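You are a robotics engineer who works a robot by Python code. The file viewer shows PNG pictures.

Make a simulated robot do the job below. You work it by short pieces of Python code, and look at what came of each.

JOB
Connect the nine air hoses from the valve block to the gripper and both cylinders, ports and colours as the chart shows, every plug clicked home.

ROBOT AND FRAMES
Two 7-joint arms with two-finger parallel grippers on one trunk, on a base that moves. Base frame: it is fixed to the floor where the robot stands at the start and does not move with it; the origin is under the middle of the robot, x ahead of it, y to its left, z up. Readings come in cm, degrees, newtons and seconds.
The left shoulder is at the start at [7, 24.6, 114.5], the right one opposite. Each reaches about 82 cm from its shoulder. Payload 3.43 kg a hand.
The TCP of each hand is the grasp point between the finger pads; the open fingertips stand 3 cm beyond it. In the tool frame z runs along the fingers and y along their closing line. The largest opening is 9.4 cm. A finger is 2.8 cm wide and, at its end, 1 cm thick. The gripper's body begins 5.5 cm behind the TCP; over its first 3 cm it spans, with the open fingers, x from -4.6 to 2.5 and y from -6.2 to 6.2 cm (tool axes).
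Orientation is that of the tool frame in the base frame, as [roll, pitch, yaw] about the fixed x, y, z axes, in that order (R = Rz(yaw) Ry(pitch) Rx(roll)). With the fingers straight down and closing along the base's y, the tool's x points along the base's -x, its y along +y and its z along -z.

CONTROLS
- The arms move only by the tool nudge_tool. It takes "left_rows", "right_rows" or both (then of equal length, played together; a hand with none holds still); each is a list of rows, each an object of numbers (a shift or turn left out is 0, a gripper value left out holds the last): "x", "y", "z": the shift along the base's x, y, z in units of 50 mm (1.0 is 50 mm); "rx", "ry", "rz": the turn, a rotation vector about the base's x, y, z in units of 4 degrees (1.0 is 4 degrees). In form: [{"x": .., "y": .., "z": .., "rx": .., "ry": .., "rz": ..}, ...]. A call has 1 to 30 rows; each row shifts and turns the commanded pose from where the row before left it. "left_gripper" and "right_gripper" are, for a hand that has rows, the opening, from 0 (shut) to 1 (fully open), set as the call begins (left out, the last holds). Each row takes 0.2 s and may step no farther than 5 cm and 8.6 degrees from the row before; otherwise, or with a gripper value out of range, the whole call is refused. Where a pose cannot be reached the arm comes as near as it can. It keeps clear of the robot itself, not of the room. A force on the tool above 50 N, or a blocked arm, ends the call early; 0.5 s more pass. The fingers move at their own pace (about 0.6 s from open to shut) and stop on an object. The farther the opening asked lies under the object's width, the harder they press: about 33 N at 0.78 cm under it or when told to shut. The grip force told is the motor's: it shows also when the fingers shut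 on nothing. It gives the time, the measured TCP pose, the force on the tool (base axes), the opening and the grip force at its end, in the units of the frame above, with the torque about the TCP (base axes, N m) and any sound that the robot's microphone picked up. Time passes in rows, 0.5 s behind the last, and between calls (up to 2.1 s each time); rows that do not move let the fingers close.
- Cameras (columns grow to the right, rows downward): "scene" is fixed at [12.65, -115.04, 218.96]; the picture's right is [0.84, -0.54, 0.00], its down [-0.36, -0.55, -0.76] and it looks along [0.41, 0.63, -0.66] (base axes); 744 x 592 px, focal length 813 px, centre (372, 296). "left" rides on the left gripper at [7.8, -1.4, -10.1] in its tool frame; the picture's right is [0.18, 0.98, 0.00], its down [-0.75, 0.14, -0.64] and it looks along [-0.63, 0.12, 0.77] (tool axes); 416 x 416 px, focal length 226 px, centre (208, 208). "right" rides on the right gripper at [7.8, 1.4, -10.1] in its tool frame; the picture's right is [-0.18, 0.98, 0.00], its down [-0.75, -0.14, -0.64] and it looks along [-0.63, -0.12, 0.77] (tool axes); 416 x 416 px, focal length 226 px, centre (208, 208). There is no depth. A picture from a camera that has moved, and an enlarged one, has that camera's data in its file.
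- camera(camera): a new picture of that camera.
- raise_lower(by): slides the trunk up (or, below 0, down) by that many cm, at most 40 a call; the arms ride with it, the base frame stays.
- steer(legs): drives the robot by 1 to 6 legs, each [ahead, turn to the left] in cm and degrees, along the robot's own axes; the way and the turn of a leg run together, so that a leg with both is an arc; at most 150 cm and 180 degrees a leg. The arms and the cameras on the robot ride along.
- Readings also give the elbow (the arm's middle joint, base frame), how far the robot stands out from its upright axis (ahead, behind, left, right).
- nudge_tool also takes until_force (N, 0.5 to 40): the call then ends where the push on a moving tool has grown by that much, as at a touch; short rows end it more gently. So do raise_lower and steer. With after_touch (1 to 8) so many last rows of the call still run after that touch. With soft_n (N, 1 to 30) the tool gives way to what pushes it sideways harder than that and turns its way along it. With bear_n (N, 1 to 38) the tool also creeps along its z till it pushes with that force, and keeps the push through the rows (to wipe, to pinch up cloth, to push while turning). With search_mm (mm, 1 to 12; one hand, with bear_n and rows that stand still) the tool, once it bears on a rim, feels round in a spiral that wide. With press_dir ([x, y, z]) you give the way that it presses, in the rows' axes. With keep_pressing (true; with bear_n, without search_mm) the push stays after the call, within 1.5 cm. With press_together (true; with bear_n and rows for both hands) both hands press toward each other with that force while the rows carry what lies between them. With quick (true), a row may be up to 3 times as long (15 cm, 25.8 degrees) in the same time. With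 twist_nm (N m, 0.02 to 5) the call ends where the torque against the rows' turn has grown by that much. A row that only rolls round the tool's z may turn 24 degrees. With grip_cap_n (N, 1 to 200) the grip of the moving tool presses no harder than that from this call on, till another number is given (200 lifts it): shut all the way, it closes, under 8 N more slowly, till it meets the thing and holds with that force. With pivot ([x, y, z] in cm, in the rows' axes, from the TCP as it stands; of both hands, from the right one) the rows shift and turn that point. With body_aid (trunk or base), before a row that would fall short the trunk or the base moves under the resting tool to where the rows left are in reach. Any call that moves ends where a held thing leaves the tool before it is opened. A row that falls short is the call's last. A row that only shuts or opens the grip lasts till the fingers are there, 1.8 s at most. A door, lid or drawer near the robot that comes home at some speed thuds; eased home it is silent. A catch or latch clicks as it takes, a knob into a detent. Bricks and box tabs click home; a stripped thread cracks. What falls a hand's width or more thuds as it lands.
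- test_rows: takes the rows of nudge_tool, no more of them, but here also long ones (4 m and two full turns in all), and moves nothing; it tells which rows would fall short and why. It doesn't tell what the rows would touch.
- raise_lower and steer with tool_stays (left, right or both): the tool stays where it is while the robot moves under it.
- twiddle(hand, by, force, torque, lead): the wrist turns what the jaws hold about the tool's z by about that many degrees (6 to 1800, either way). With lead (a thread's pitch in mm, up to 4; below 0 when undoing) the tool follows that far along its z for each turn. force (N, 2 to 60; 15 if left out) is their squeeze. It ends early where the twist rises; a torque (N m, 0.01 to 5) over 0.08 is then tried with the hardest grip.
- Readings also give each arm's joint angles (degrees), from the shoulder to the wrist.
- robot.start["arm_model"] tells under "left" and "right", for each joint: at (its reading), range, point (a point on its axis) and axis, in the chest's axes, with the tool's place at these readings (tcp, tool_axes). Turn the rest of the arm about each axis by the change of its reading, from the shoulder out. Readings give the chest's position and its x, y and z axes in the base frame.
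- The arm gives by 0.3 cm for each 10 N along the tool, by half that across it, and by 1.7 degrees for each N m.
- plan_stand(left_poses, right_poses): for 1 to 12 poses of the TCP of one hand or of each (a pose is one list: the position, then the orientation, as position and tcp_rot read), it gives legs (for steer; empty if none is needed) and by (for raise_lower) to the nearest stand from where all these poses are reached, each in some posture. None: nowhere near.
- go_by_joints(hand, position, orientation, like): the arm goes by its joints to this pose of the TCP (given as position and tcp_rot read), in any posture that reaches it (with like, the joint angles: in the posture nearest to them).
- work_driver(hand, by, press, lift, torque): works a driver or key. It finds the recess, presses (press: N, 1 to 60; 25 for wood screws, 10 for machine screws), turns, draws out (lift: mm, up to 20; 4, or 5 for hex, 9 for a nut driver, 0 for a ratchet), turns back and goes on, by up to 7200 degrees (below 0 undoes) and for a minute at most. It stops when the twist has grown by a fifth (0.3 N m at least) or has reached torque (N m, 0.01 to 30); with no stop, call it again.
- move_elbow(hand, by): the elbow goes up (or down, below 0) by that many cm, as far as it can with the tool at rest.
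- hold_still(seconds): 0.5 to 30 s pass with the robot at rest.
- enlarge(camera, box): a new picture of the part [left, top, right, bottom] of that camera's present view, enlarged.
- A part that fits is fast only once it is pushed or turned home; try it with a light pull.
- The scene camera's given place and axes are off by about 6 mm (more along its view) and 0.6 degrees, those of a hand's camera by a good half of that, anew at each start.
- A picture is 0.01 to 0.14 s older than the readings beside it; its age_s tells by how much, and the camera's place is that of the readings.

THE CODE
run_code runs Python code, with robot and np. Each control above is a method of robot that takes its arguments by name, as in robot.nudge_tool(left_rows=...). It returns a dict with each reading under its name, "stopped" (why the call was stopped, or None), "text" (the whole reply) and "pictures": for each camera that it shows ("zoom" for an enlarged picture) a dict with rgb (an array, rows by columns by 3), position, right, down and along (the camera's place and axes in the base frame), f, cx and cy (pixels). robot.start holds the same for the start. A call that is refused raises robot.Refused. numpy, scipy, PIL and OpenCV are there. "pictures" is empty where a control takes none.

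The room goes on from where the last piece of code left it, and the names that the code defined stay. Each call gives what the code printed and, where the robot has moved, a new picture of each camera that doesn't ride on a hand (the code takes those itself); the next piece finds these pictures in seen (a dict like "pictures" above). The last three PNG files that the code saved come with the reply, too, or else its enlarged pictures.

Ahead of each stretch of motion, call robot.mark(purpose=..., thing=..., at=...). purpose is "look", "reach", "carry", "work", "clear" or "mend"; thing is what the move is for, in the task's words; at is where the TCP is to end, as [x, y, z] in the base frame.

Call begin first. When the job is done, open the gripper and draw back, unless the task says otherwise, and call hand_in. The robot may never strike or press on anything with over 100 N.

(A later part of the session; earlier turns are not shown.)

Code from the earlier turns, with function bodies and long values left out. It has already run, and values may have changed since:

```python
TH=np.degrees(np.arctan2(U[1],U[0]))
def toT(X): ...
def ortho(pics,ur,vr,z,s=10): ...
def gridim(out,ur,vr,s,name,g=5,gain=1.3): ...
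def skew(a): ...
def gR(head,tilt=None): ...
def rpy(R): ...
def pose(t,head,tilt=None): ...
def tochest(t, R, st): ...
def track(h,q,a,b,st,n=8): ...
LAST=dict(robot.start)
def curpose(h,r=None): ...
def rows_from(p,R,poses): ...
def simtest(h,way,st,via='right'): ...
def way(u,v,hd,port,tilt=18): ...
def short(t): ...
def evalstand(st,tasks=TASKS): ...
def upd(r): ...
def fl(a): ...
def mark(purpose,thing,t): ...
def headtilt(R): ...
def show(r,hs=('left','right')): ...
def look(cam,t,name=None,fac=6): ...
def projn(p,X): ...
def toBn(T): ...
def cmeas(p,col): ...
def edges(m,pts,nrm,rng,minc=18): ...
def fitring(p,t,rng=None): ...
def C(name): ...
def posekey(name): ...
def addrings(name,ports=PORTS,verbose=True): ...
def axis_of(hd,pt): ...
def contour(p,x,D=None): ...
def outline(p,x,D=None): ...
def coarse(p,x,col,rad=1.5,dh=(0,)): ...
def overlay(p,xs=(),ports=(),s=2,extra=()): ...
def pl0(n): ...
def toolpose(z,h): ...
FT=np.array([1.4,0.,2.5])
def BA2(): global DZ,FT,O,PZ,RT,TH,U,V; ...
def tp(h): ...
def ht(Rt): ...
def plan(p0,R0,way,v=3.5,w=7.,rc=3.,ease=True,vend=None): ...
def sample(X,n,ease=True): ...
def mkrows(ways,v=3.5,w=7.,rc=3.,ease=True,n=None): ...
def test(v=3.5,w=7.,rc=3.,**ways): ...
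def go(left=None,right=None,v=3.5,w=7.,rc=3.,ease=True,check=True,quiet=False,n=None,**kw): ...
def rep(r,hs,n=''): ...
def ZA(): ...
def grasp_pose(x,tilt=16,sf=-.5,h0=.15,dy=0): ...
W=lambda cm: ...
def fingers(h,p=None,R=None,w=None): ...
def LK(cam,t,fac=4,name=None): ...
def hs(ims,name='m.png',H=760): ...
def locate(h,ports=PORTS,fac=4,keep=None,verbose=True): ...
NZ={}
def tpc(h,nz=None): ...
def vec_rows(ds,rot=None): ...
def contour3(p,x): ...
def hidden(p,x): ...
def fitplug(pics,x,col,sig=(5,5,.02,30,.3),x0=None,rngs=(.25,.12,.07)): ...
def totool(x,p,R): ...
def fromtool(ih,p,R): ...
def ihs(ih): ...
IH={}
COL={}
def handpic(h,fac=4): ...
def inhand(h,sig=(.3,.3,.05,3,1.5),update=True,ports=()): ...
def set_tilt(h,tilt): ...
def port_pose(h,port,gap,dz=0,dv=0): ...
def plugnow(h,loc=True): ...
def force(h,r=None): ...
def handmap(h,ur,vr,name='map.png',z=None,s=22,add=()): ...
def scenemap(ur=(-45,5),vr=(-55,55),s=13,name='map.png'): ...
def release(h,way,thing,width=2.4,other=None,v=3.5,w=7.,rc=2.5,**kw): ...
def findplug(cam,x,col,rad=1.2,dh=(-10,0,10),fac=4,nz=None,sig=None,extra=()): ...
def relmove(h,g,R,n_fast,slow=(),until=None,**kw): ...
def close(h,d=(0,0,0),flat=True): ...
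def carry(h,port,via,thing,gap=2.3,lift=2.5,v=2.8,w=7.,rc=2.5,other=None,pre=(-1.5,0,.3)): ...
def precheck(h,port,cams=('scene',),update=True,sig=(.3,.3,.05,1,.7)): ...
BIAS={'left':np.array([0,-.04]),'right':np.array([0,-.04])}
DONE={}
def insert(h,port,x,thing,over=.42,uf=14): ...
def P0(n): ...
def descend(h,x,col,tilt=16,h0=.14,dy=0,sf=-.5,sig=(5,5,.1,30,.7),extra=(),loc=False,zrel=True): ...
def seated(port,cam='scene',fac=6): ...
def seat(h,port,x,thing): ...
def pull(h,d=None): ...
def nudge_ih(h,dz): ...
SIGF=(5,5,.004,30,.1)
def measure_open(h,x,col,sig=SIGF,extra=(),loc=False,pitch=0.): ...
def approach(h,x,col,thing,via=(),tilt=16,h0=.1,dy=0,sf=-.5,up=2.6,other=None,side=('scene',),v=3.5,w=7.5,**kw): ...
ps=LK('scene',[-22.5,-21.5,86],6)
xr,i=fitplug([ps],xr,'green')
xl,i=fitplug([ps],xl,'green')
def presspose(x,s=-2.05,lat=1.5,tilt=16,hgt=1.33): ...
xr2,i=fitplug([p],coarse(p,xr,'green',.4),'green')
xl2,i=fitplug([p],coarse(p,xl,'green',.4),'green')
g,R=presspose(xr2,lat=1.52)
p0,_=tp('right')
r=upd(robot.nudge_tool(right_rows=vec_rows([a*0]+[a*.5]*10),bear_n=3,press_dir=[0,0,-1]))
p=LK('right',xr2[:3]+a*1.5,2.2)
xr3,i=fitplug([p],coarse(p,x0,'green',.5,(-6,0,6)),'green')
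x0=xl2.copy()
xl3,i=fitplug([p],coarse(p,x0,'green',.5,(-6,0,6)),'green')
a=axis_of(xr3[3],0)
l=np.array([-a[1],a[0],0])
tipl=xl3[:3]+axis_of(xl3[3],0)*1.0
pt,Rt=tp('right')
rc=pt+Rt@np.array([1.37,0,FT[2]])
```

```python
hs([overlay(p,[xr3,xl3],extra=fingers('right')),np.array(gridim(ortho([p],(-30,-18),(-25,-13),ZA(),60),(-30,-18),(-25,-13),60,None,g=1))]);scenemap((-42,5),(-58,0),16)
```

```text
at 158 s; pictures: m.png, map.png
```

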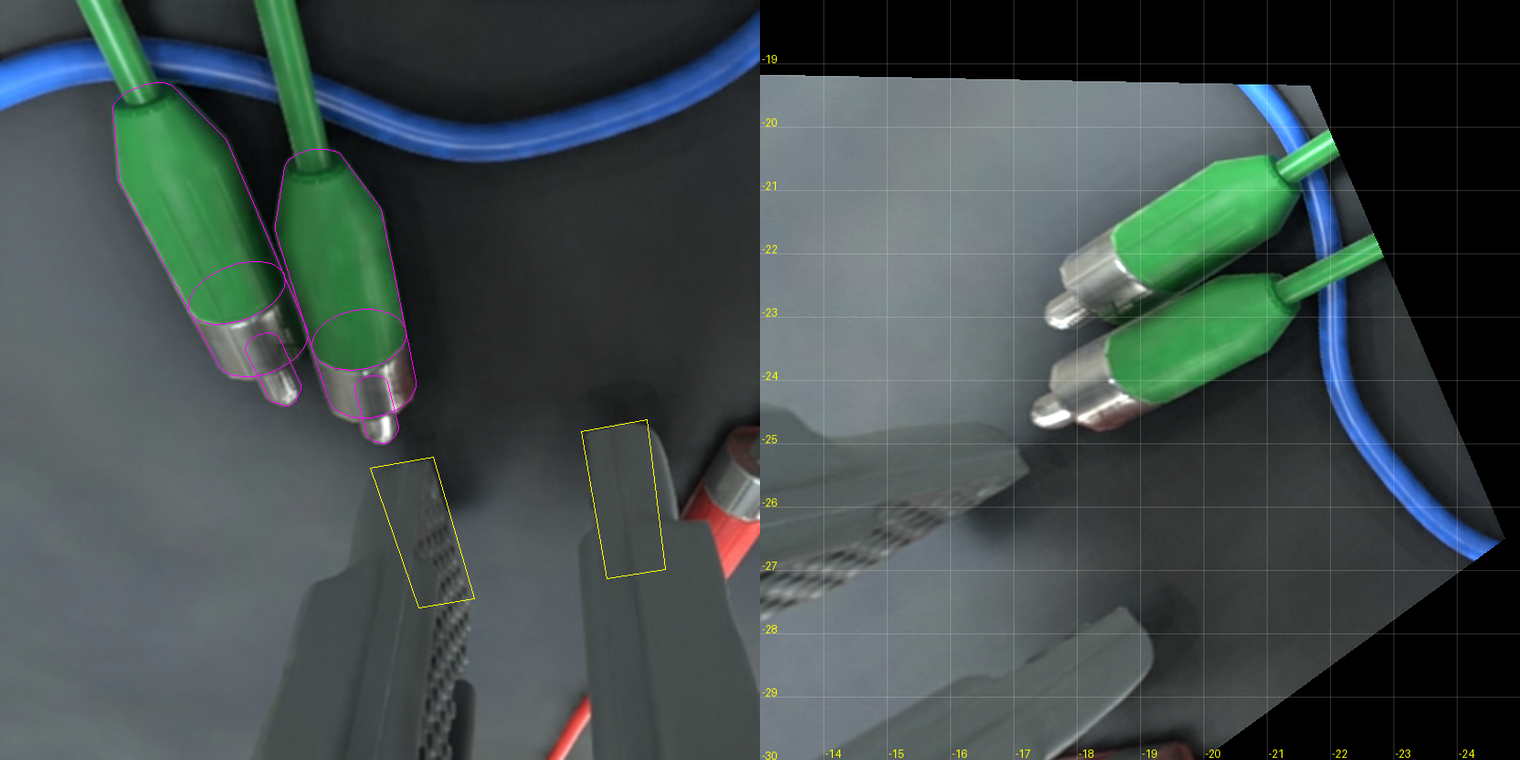

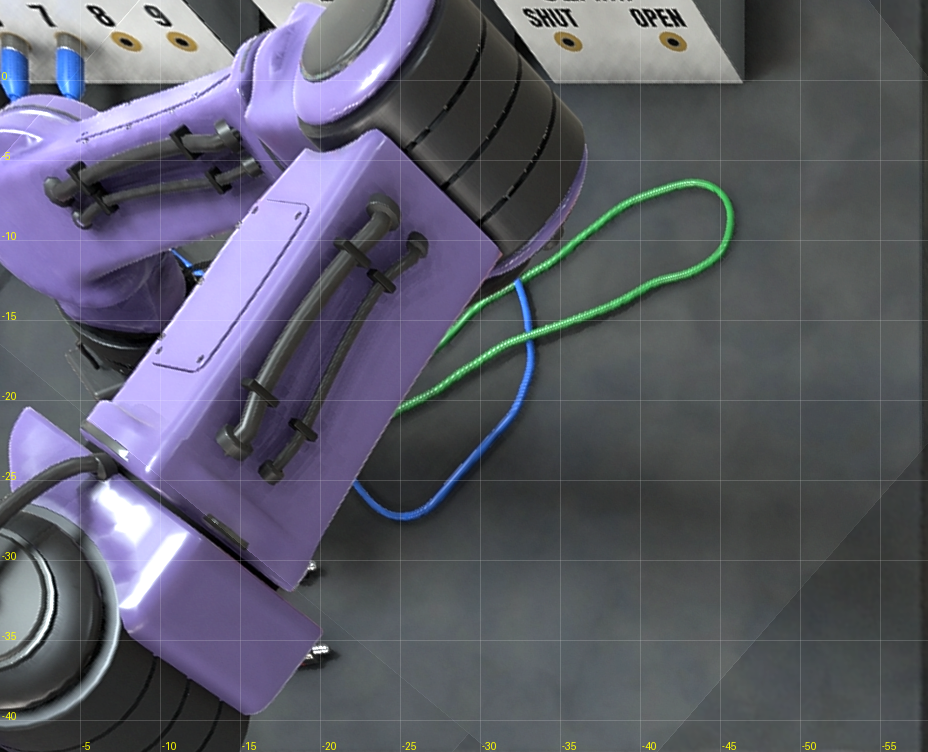

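```python
def cornerpose(x,s,hgt,tilt,lat=0.):
    R=gR(x[3],tilt);a=axis_of(x[3],0);c=np.array(x[:3])+a*s+lat*np.array([-a[1],a[0],0]);c[2]=ZA()-.665+hgt
    return c-R@np.array([1.37,0,FT[2]]),R
g1,R=cornerpose(xr3,.75,1.35,7);g2,R=cornerpose(xr3,.36,.25,7)
mark('mend','green hose plug lying against the other',g2)
go(right=[(g1,R),(g2,R)],v=.7,w=3.5,rc=.5,until_force=3)
p=LK('right',xr3[:3]-.8*axis_of(xr3[3],0),3);p['occ']=(*tp('right'),2.3)
x0=xr3.copy();x0[2]=ZA()+(tp('right')[0][2]-toT(LAST['right_position'])[2])/2
xr4,i=fitplug([p],coarse(p,x0,'green',.4),'green',sig=SIGF);print(xr4,i['n']);x0=xl3.copy();x0[2]=xr4[2];xl4,i=fitplug([p],coarse(p,x0,'green',.4),'green',sig=SIGF);print(xl4)
a=axis_of(xr4[3],0);l=np.array([-a[1],a[0],0]);pt,Rt=tp('right');rc=pt+Rt@np.array([1.37,0,FT[2]]);print('rear corner s,lat,h',(rc-xr4[:3])@a,(rc-xr4[:3])@l,rc[2]-xr4[2]+.665)
hs([overlay(p,[xr4,xl4],extra=fingers('right'))])
```

```text
right 7 T [-24.86 -16.94  88.41] [117.44   6.74  -0.18] F [-0.62 -0.71 -0.6 ] w 2.32 g 0.0 q [ 93  19  58 111 -78 -64 -18]
   stopped: None {"right joints allow a turn about the tool's z of": [240.0, -150.0]}
[-24.26 -18.03  85.89 117.34  -0.22] 37
[-22.62 -18.2   85.9  123.09  -0.12]
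rear corner s,lat,h 0.18367461022542314 0.01995795081175172 0.40404977190154856
at 160 s; pictures: scene, m.png
```

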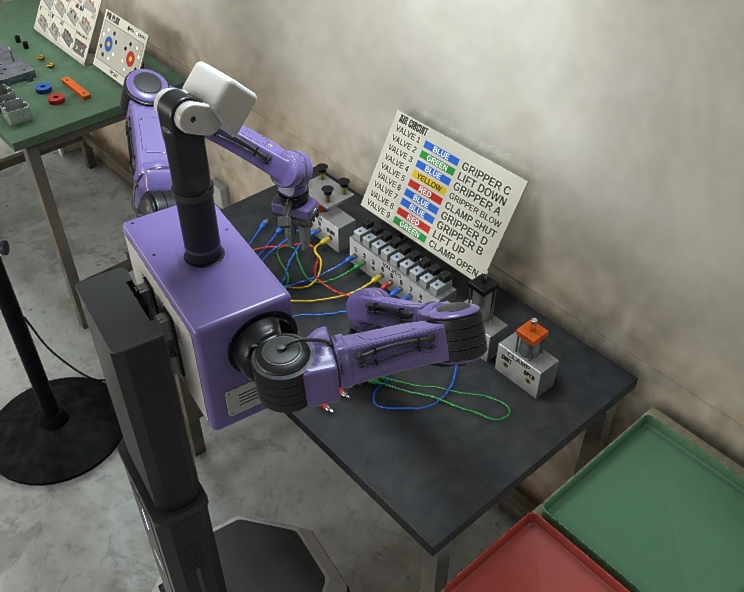

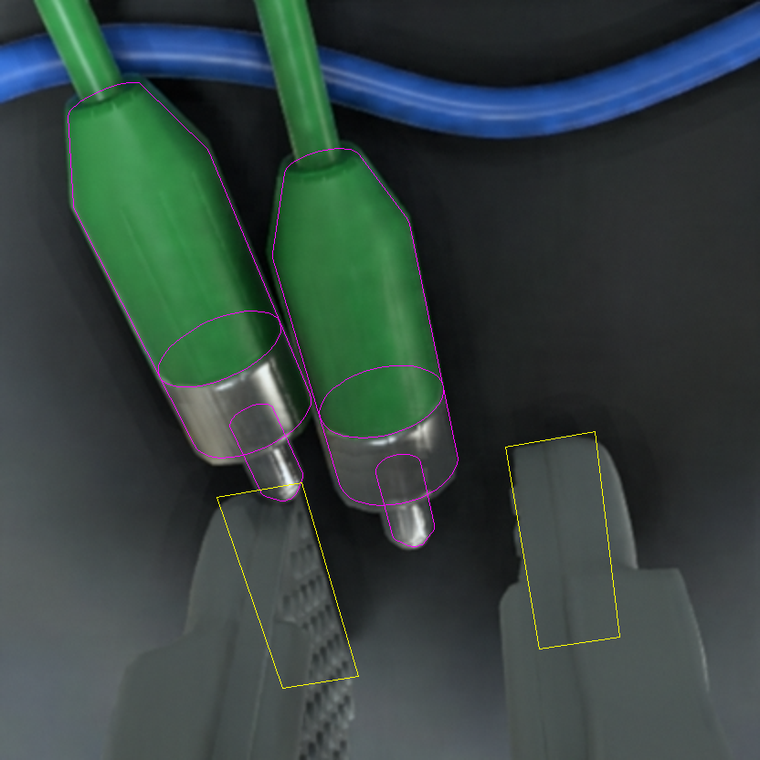

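```python
r=upd(robot.nudge_tool(right_rows=vec_rows([a*.05,[0,0,0],[0,0,0]]),right_gripper=0));print(LAST['right_gripper_width'],LAST['right_grasp_force'],force('right'))
assert .25<LAST['right_gripper_width']<.7
xt=np.array([-27.3,-16.2,ZA(),106,0]);g3,R3=cornerpose(xt,.38,.35,7);mark('mend','green hose plug lying against the other',g3)
go(right=[(g3,R3)],v=1.0,w=4)
p=LK('right',xt[:3]-1.5*axis_of(xt[3],0),2);p['occ']=(*tp('right'),LAST['right_gripper_width'])
x5,i=fitplug([p],coarse(p,xt,'green',.6,(-6,0,6)),'green',sig=(5,5,.2,30,5));print(x5,i['n'])
hs([overlay(p,[x5],extra=fingers('right')),robot.camera(camera='right')['pictures']['right']['rgb']])
```

```text
0.4 33.0 [ 1.02  0.04 -0.3 ]
right 6 T [-27.59 -14.9   88.37] [106.06   7.    -0.01] F [0.01 0.71 1.4 ] w 0.4 g 32.9 q [ 93  16  57 115 -83 -62   2]
   stopped: None {"right joints allow a turn about the tool's z of": [200.0, -170.0]}
[-27.22 -16.26  86.1  105.77  -3.03] 56
at 163 s; pictures: scene, m.png
```

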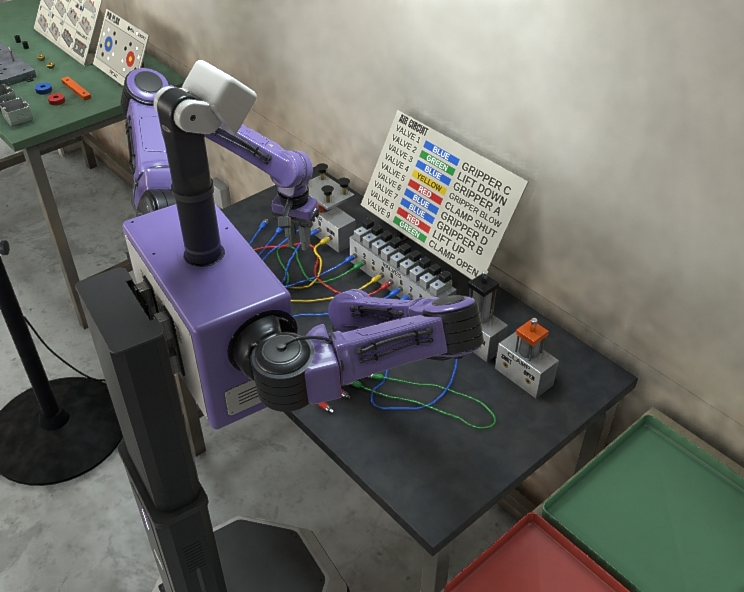

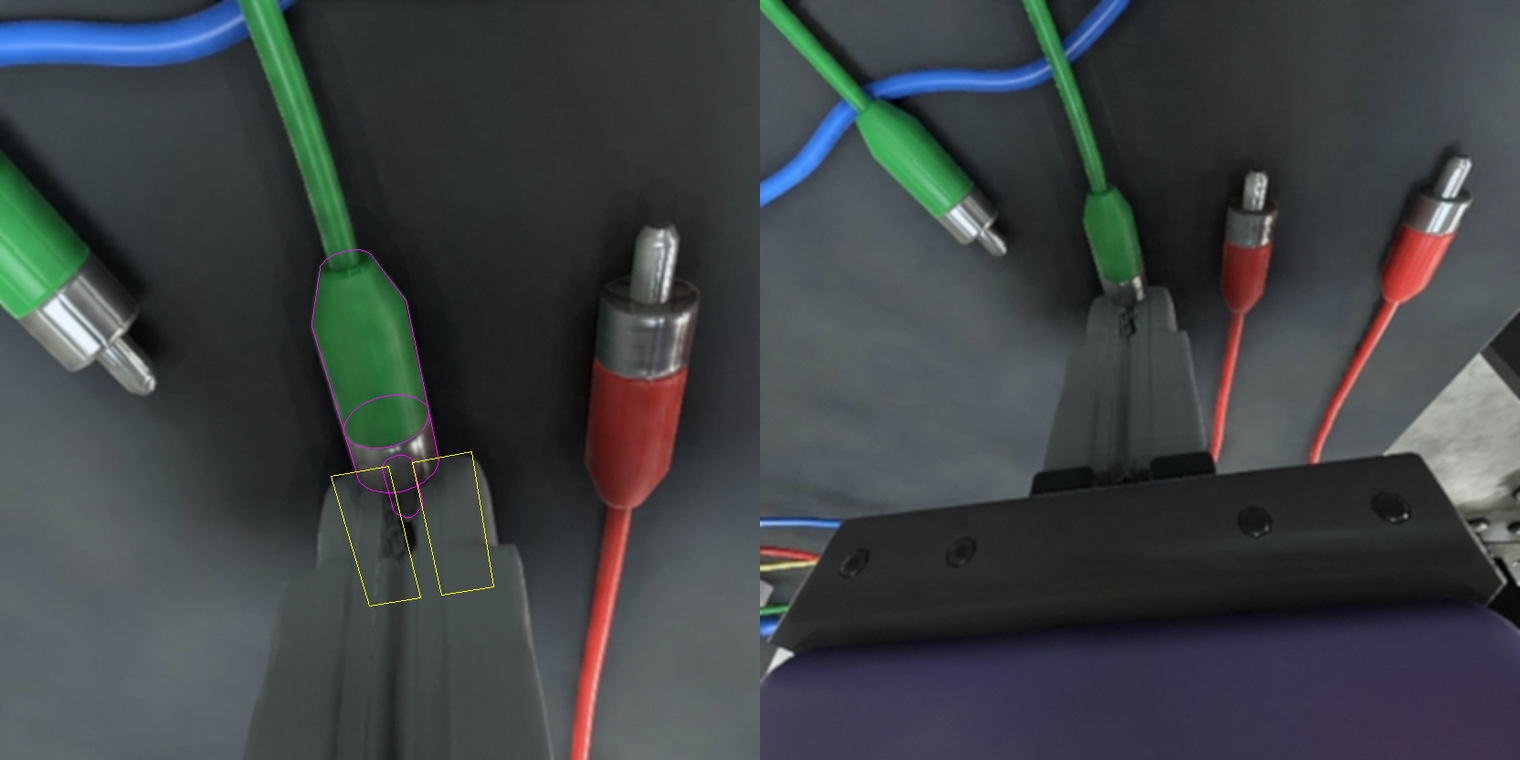

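```python
r=upd(robot.nudge_tool(right_rows=vec_rows([[0,0,.1],[0,0,.1]]),right_gripper=W(2.3)))
x0=x5.copy();x0[2]=ZA()+(tp('right')[0][2]-toT(LAST['right_position'])[2])/2;x0[4]=0
x6,p=findplug('right',x0,'green',rad=.8,fac=3,sig=SIGF)
g,R=grasp_pose(x6,16,-.5,.16);g[2]+=x6[2]-ZA();print(g,tp('right')[0]);assert abs(x6[3]-106)<8 and np.linalg.norm(x6[:2]-x5[:2])<.45
mark('reach','green hose plug',g)
go(right=[(g+[0,0,.25],R),(g,R)],v=.6,w=2,rc=.3,until_force=3)
x,a=measure_open('right',x6,'green');hs([a])
```

```text
right plug [-27.35 -16.24  86.   112.19  -0.04] 45 / 56
[-26.38 -18.6   88.41] [-27.63 -14.92  88.65]
right 9 T [-26.38 -18.57  88.22] [112.06  16.19   0.08] F [-0.92 -0.06  0.1 ] w 2.3 g 0.1 q [ 90  29  59 116 -78 -57 -23]
   stopped: None {"right joints allow a turn about the tool's z of": [300.0, -150.0]}
right plug [-27.29 -16.17  85.84 110.92   0.01] 50 / 50
open c=[-1.8  -0.07  3.  ] lat=-1.1 tilt=16.2 z cam/read 88.22 88.38
at 166 s; pictures: scene, m.png
```

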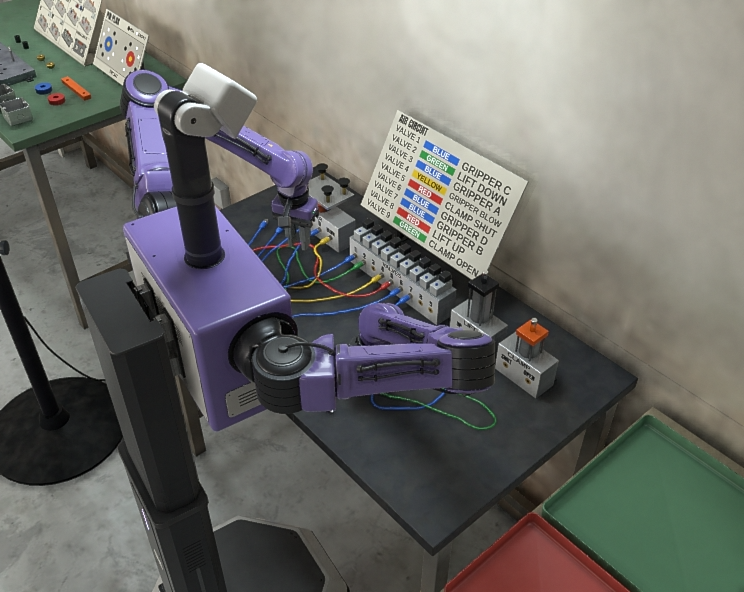

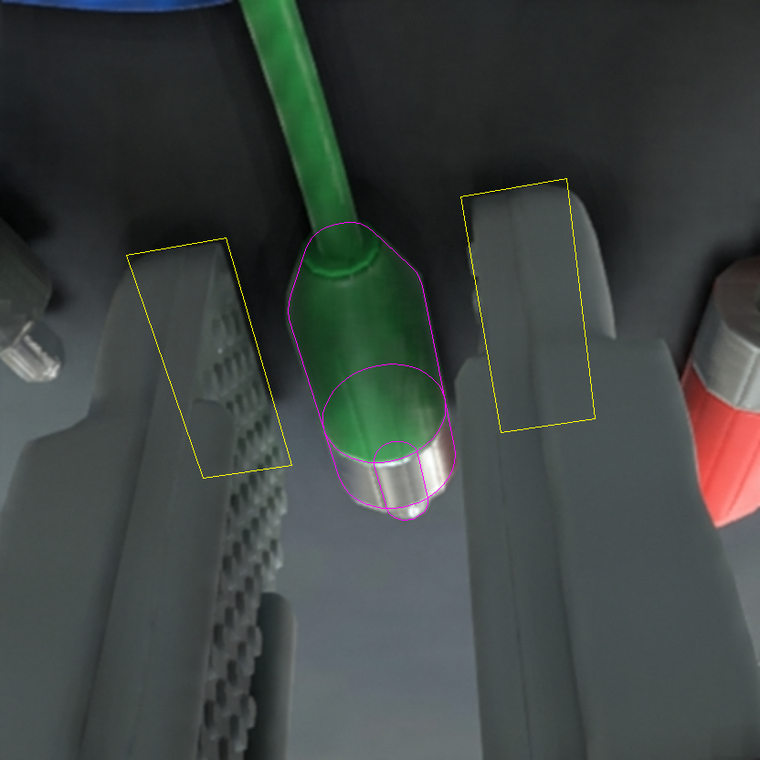

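```python
a=close('right',[0,0,-.02],flat=True)
carry('right','OPEN',[(-23.5,-28,95,75),(-16,-40,95,20)],'green hose plug to clamp port OPEN',lift=3.5,pre=(-2,0,.8),v=2.8,w=7)
x=precheck('right','OPEN',update=False);scenemap((-42,5),(-62,0),16)
```

```text
closed w 1.13 g 32.8 F [ 0.48 -0.18 -0.1 ] None expect c=[-1.81  0.    2.98] lat=0.0 tilt=16.2
in hand c=[-1.87 -0.01  3.  ] lat=-0.2 tilt=16.4 moved [-0.02  0.06 -0.   -0.17 -0.19] {'n': 6, 'of': 6, 'sd': array([0.07, 0.07, 0.05, 1.23, 1.31])}
right 21 T [ -4.82 -43.63  91.09] [ 0.15 16.12 -0.19] F [-0.05 -0.3   0.6 ] w 1.12 g 33.3 q [ 99  42  52  88 -79 -54  54]
   stopped: None {"right joints allow a turn about the tool's z of": [120.0, -220.0]}
in hand c=[-1.8  -0.02  2.97] lat=-0.1 tilt=16.1 moved [-0.01 -0.02  0.01 -0.06  0.09] {'n': 9, 'of': 9, 'sd': array([0.05, 0.04, 0.04, 0.74, 0.65])}
locate right ['SHUT'] [-0.   -0.06 -0.    0.05 -0.   -0.02] cost 0.2
plug [ -2.3  -43.62  88.67   0.16  -0.12] port OPEN [-43.6   88.62]
at 172 s; pictures: scene, m.png, map.png
```

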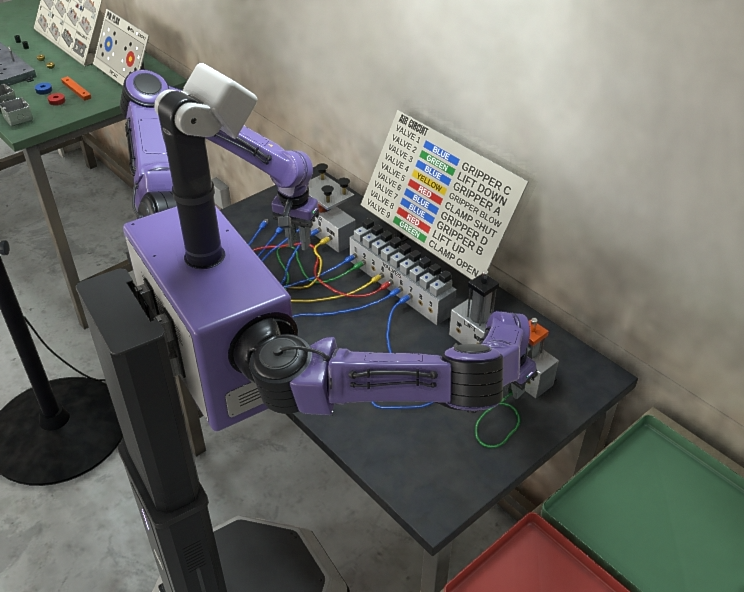

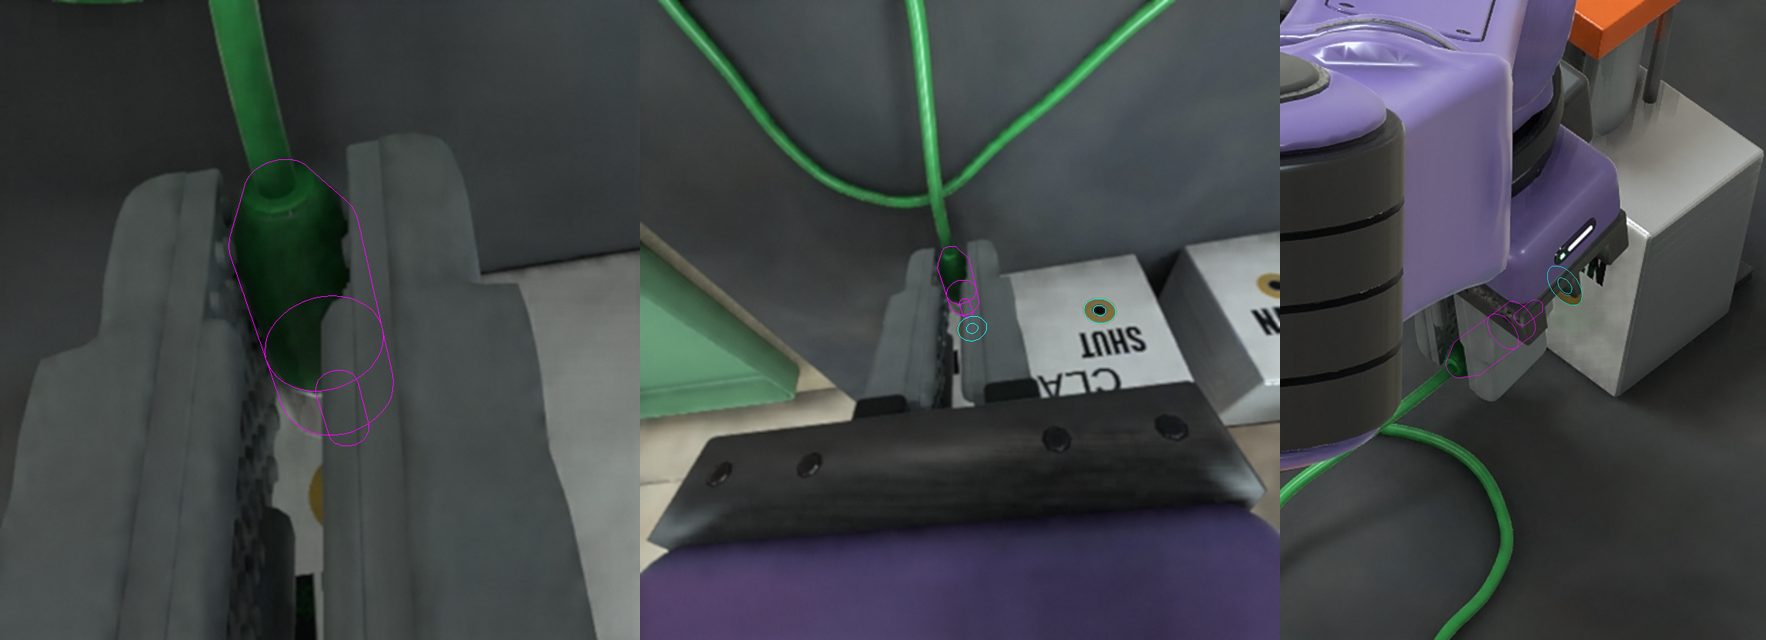

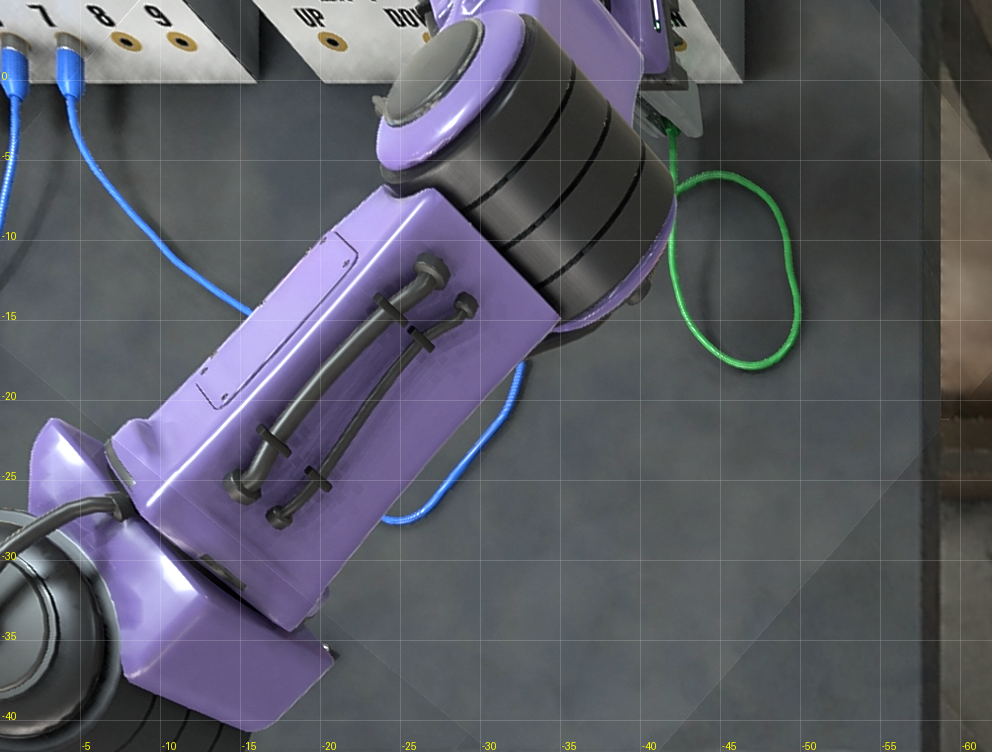

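```python
ok=seat('right','OPEN',x,'green hose plug into clamp port OPEN');assert ok
release('right',[(np.array([-12,-39,99.]),gR(25)),(np.array([-18,-29,99.]),gR(85,12))],'green hose plug in clamp port OPEN',width=2.3,w=8)
handmap('right',(-38,2),(-40,10),s=24);hs([seated('OPEN')],H=400)
```

```text
insert OPEN heard snap F [-9.52 -2.67  0.8 ] plug [  0.02 -43.66  88.52   0.07  -0.39] err [-0.05 -0.1 ] None
pull: F [ 4.41 -2.82 -0.92] plug [ -0.07 -43.69  88.6    0.04   0.37] heard None None
NOT CONFIRMED
Traceback (most recent call last):
  File "code71", line 2, in <module>
    ok=seat('right','OPEN',x,'green hose plug into clamp port OPEN');assert ok
                                                                            ^^
AssertionError
at 176 s; pictures: scene, 1406_zoom.png, 1412_zoom.png, 1414_zoom.png
```

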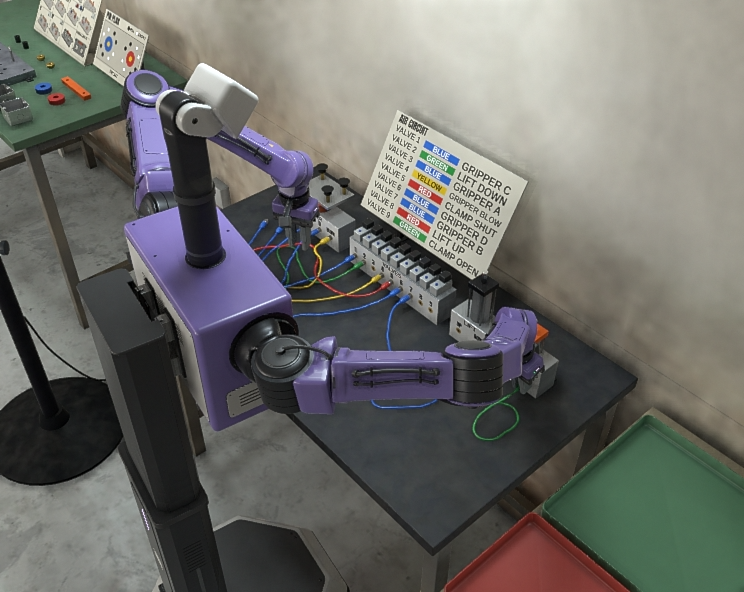

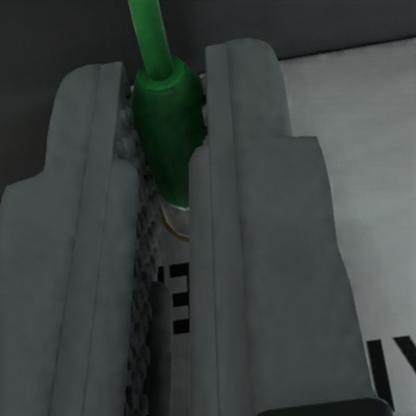

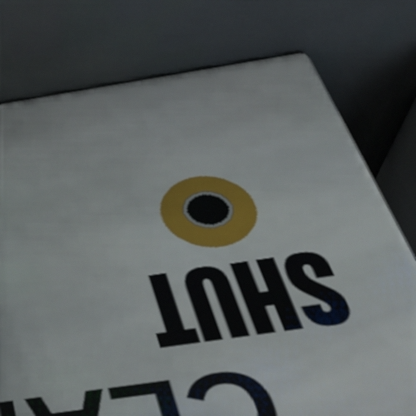

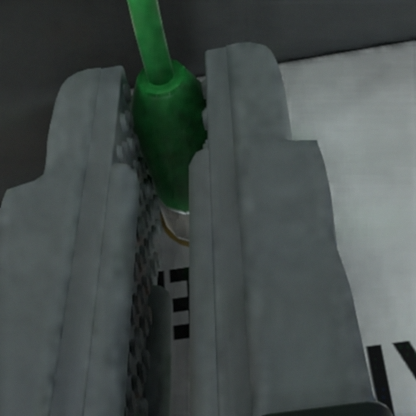

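```python
DONE['OPEN']='green';BIAS['right'][0]=-.05
def seat(h,port,x,thing):
    r,y,F=insert(h,port,x,thing)
    if r.get('heard') and y[0]>-.35:
        F,y2=pull(h)
        if F[0]<2 and y2[0]>y[0]-.15: F,y2=pull(h,-.15)
        if F[0]>2 and y2[0]>y[0]-.15: DONE[port]=COL[h];print('HOLDS',DONE);return True
    print('NOT CONFIRMED');return False
release('right',[(np.array([-12,-39,99.]),gR(25)),(np.array([-18,-29,99.]),gR(85,12))],'green hose plug in clamp port OPEN',width=2.3,w=8)
handmap('right',(-38,2),(-40,10),s=24);hs([seated('OPEN')],H=400)
```

```text
right 16 T [-18.11 -28.82  99.03] [85.24 11.46  0.27] F [ 0.54  0.22 -0.9 ] w 2.34 g 0.1 q [104  45  63 115 -62 -71 -10]
   stopped: None {"right joints allow a turn about the tool's z of": [270.0, -170.0]}
seated OPEN scene [-0.08 -0.01 -0.01  0.28  0.66] 56 56
at 179 s; pictures: scene, map.png, m.png
```

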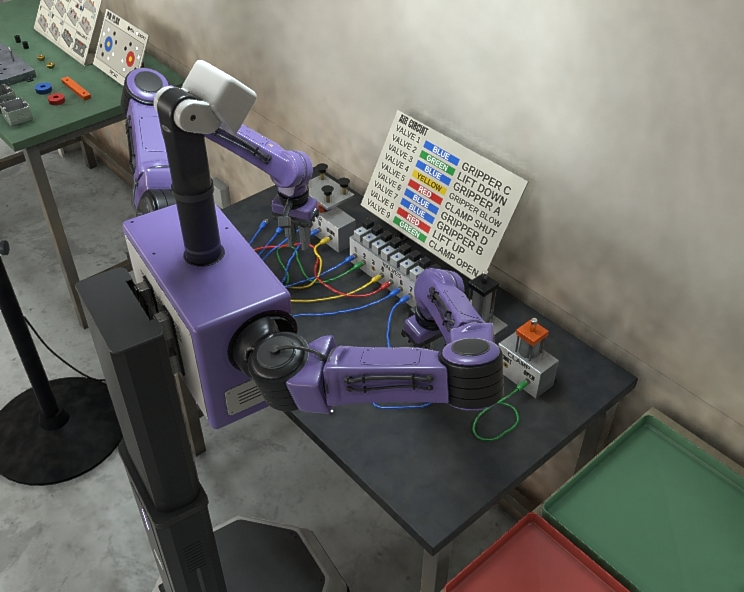

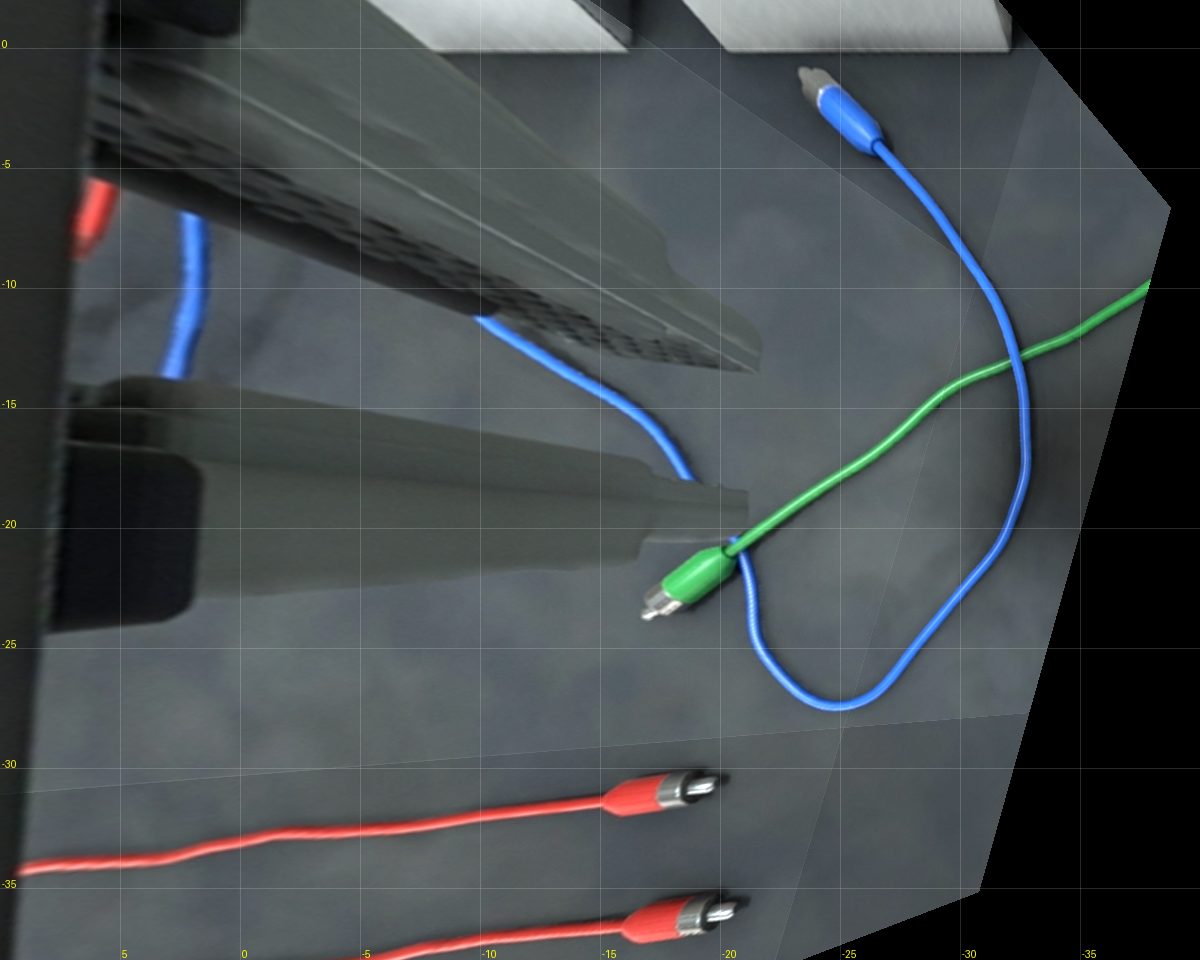

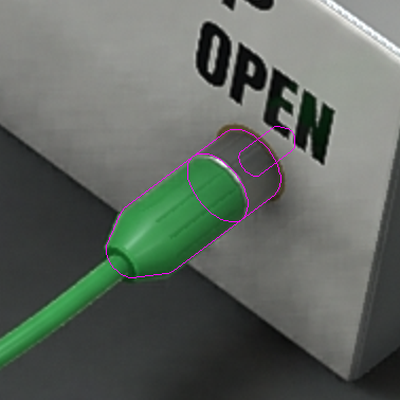

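```python
xg,p=findplug('right',[-23.1,-17.6,ZA(),125,0],'green',dh=(-8,0,8))
x=approach('right',xg,'green','green hose plug',tilt=8,sf=-.36,h0=.24,side=())
```

```text
right plug [-23.07 -18.02  85.95 128.23   0.14] 43 / 44
right 8 T [-21.73 -19.71  90.87] [127.99   8.21   0.12] F [ 0.11  0.08 -0.3 ] w 2.34 g 0.1 q [ 92  26  64 109 -70 -72 -36]
   stopped: None {"right joints allow a turn about the tool's z of": [270.0, -140.0]}
right plug [-22.96 -18.07  85.96 127.52   0.12] 51 / 56
right  T [-21.8  -19.57  88.54] [127.42   7.58   0.03] F [-0.43 -0.14  0.9 ] w 2.34 g 0.0 q [ 90  24  62 107 -73 -69 -36]
   stopped: stopped in row 7 (right hand): the force on the tool changed by as much as was asked; the commanded pose now lies on the row's line, as far along as the tool got {"right joints allow a turn about the tool's z of": [270.0, -140.0], 'stopped in row 7 (right hand)': "the force on the tool changed by as much as was asked; the commanded pose now lies on the row's line, as far along as the tool got"}
right plug [-23.09 -17.96  85.97 128.09   0.01] 42 / 44
open c=[-1.7   0.04  2.82] lat=0.7 tilt=7.6 z cam/read 88.54 88.45
at 184 s; pictures: scene, m.png
```

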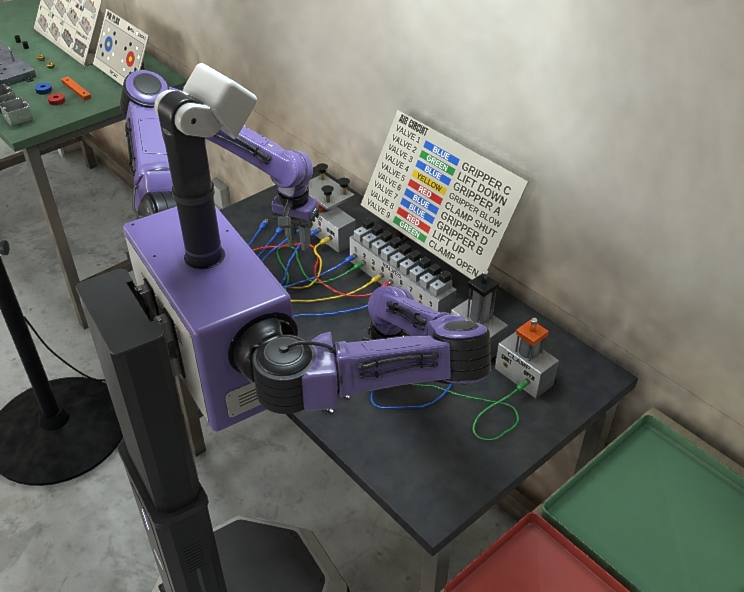

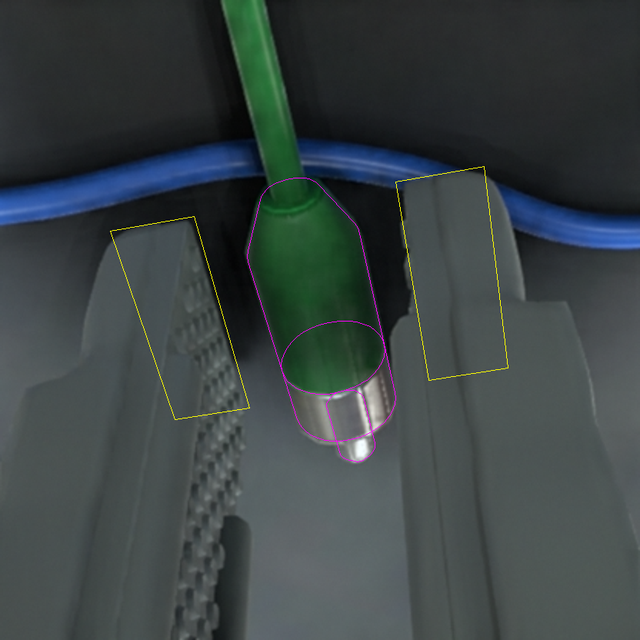

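```python
a=axis_of(x[3],0)
r=upd(robot.nudge_tool(right_rows=vec_rows([a*.12,[0,0,-.09],[0,0,-.09]]),right_gripper=W(1.75)));rep(r,['right'])
x,im=measure_open('right',x,'green');a2=close('right',[0,0,0],flat=True);hs([im,a2],H=600)
```

```text
right  T [-21.8  -19.68  88.49] [127.55   7.55  -0.46] F [ 0.59 -1.41  3.9 ] w 1.74 g 0.2 q [ 90  24  62 107 -74 -69 -36]
   stopped: None {"right joints allow a turn about the tool's z of": [270.0, -140.0]}
right plug [-23.   -18.05  85.95 128.31   0.  ] 19 / 20
open c=[-1.68 -0.03  2.78] lat=0.8 tilt=7.5 z cam/read 88.49 88.43
closed w 1.2 g 32.4 F [-0.22 -0.78  6.1 ] None expect c=[-1.68  0.    2.78] lat=0.0 tilt=7.6
in hand c=[-1.69 -0.08  2.73] lat=-1.6 tilt=6.9 moved [ 0.07  0.05  0.05 -1.64  0.64] {'n': 10, 'of': 10, 'sd': array([0.08, 0.07, 0.04, 1.7 , 1.41])}
at 185 s; pictures: scene, m.png
```

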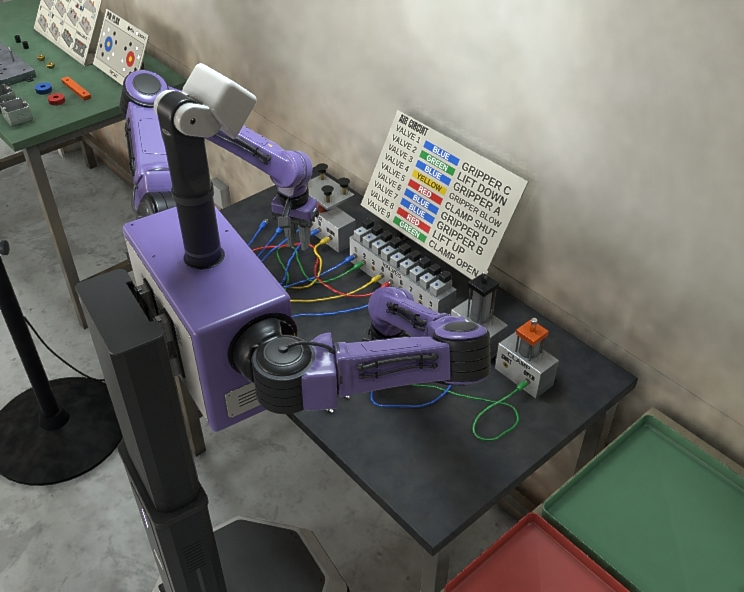

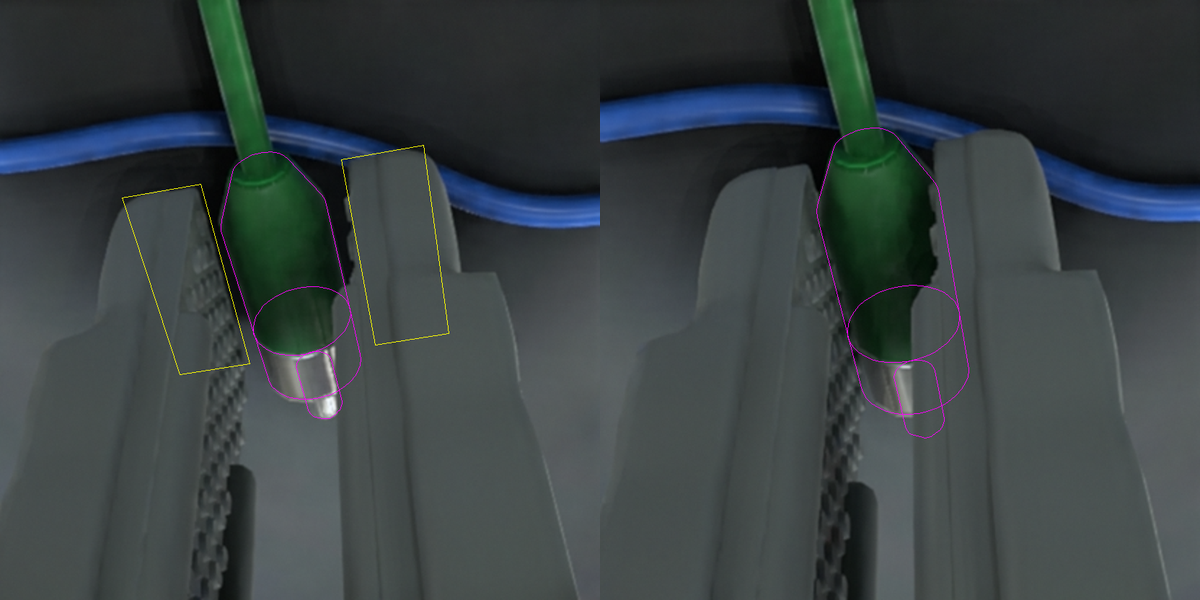

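```python
IH['right']=(IH['right'][0]+[0,0,-.03],IH['right'][1])
carry('right','9',[(-24.5,-13,93,112),(-18,-9.5,94,60),(-10.5,-12,93.5,12)],'green hose plug to valve 9',lift=3,pre=(-1.5,0,.8),v=2.4,w=7)
x=precheck('right','9',update=False,cams=());scenemap((-42,5),(-62,0),16)
```

```text
right 24 T [ -4.56 -13.6   90.95] [ 0.2   7.68 -0.12] F [ 0.2  -0.64 -0.3 ] w 1.2 g 32.7 q [ 97  -6  53  66 -55 -65  74]
   stopped: None {"right joints allow a turn about the tool's z of": [110.0, -250.0]}
in hand c=[-1.66  0.02  2.75] lat=0.3 tilt=7.6 moved [-0.02  0.02 -0.    0.31  0.  ] {'n': 8, 'of': 8, 'sd': array([0.04, 0.05, 0.05, 0.92, 0.7 ])}
locate right ['8', 'UP', 'DOWN'] [ 0.08 -0.03  0.06  0.03  0.08  0.03] cost 0.5
plug [ -2.5  -13.49  88.38   0.24   0.11] port 9 [-13.6   88.62]
at 191 s; pictures: scene, m.png, map.png
```

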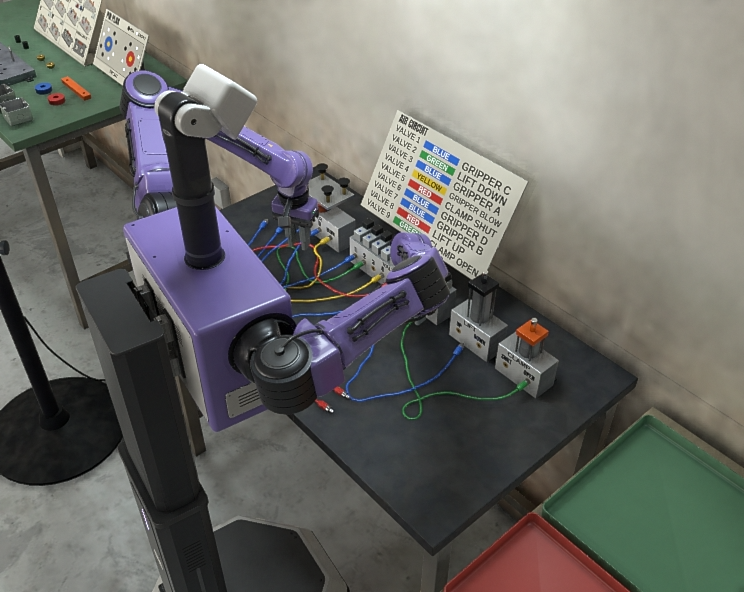

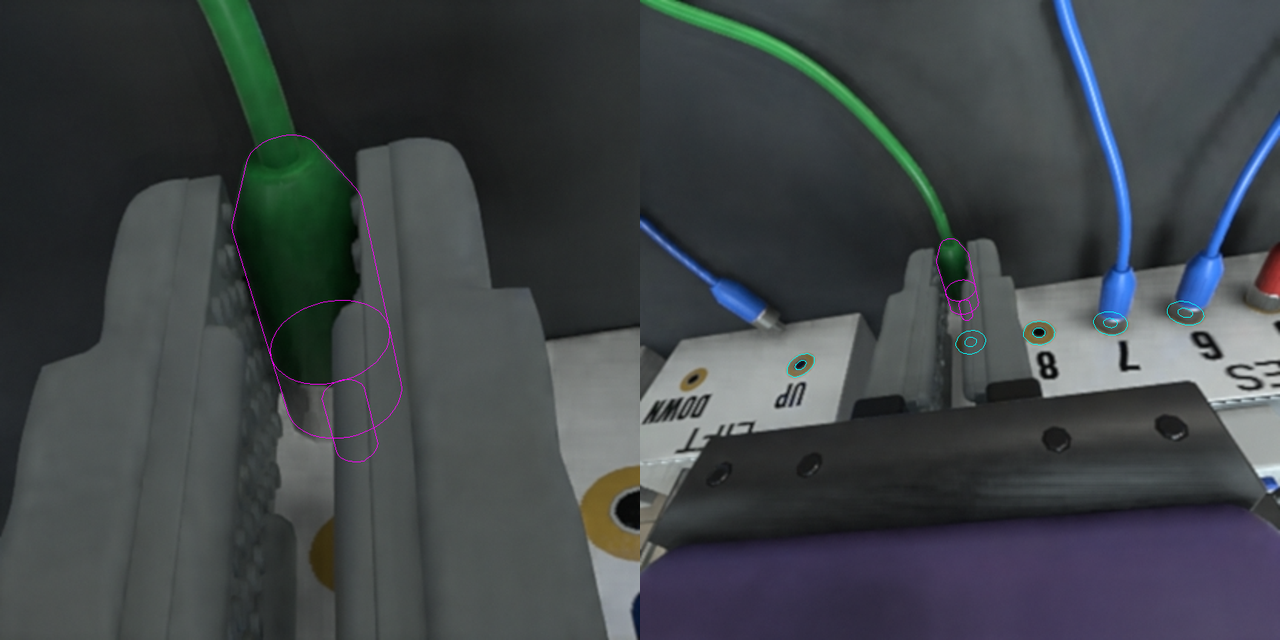

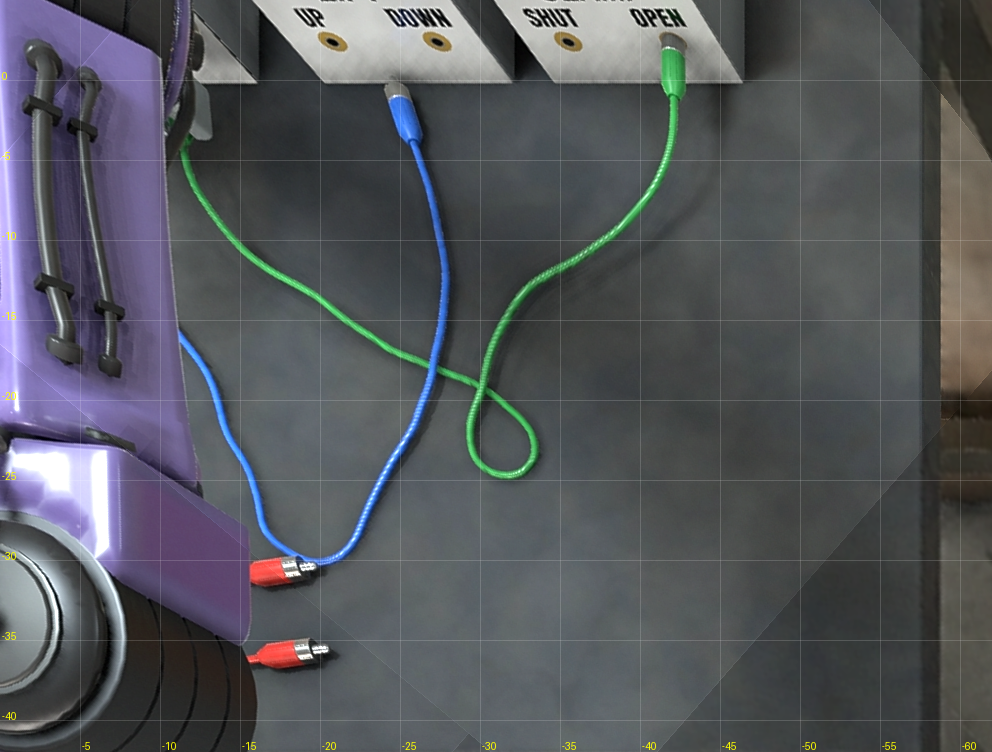

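```python
ok=seat('right','9',x,'green hose plug into valve 9')
xb,ps=findplug('scene',[-1,-24.6,ZA(),16,0],'blue',fac=6,dh=(-8,0,8),rad=.8)
hs([inhand('right',update=False),overlay(ps,[xb])],H=600)
st=[*toT(LAST['chest position'])[:2],LAST['robot x, y, heading'][2]-TH,LAST['chest position'][2]];print(st)
g,R=grasp_pose(xb);print(g)
```

```text
insert 9 heard snap F [-12.4   -2.93  -0.4 ] plug [ -0.05 -13.61  88.58   0.26  -0.66] err [-0.01 -0.04] None
pull: F [ 6.03 -0.39 -0.13] plug [ -0.05 -13.61  88.57   0.19   0.46] heard None None
HOLDS {'C': 'blue', '1': 'blue', 'BLOW': 'yellow', '4': 'yellow', '2': 'green', 'D': 'blue', '5': 'red', '6': 'blue', '7': 'blue', 'OPEN': 'green', '9': 'green'}
scene plug [ -1.   -25.    85.92  18.07   0.23] 56 / 56
in hand c=[-1.66  0.02  2.75] lat=0.3 tilt=7.4 moved [-0.02  0.02 -0.    0.33  0.13] {'n': 8, 'of': 8, 'sd': array([0.05, 0.09, 0.05, 1.86, 1.46])}
[np.float64(-58.87768147847454), np.float64(-10.38257755276758), np.float64(-9.150462327303863), 124.01]
[ -3.41 -25.79  88.32]
at 195 s; pictures: scene, m.png
```

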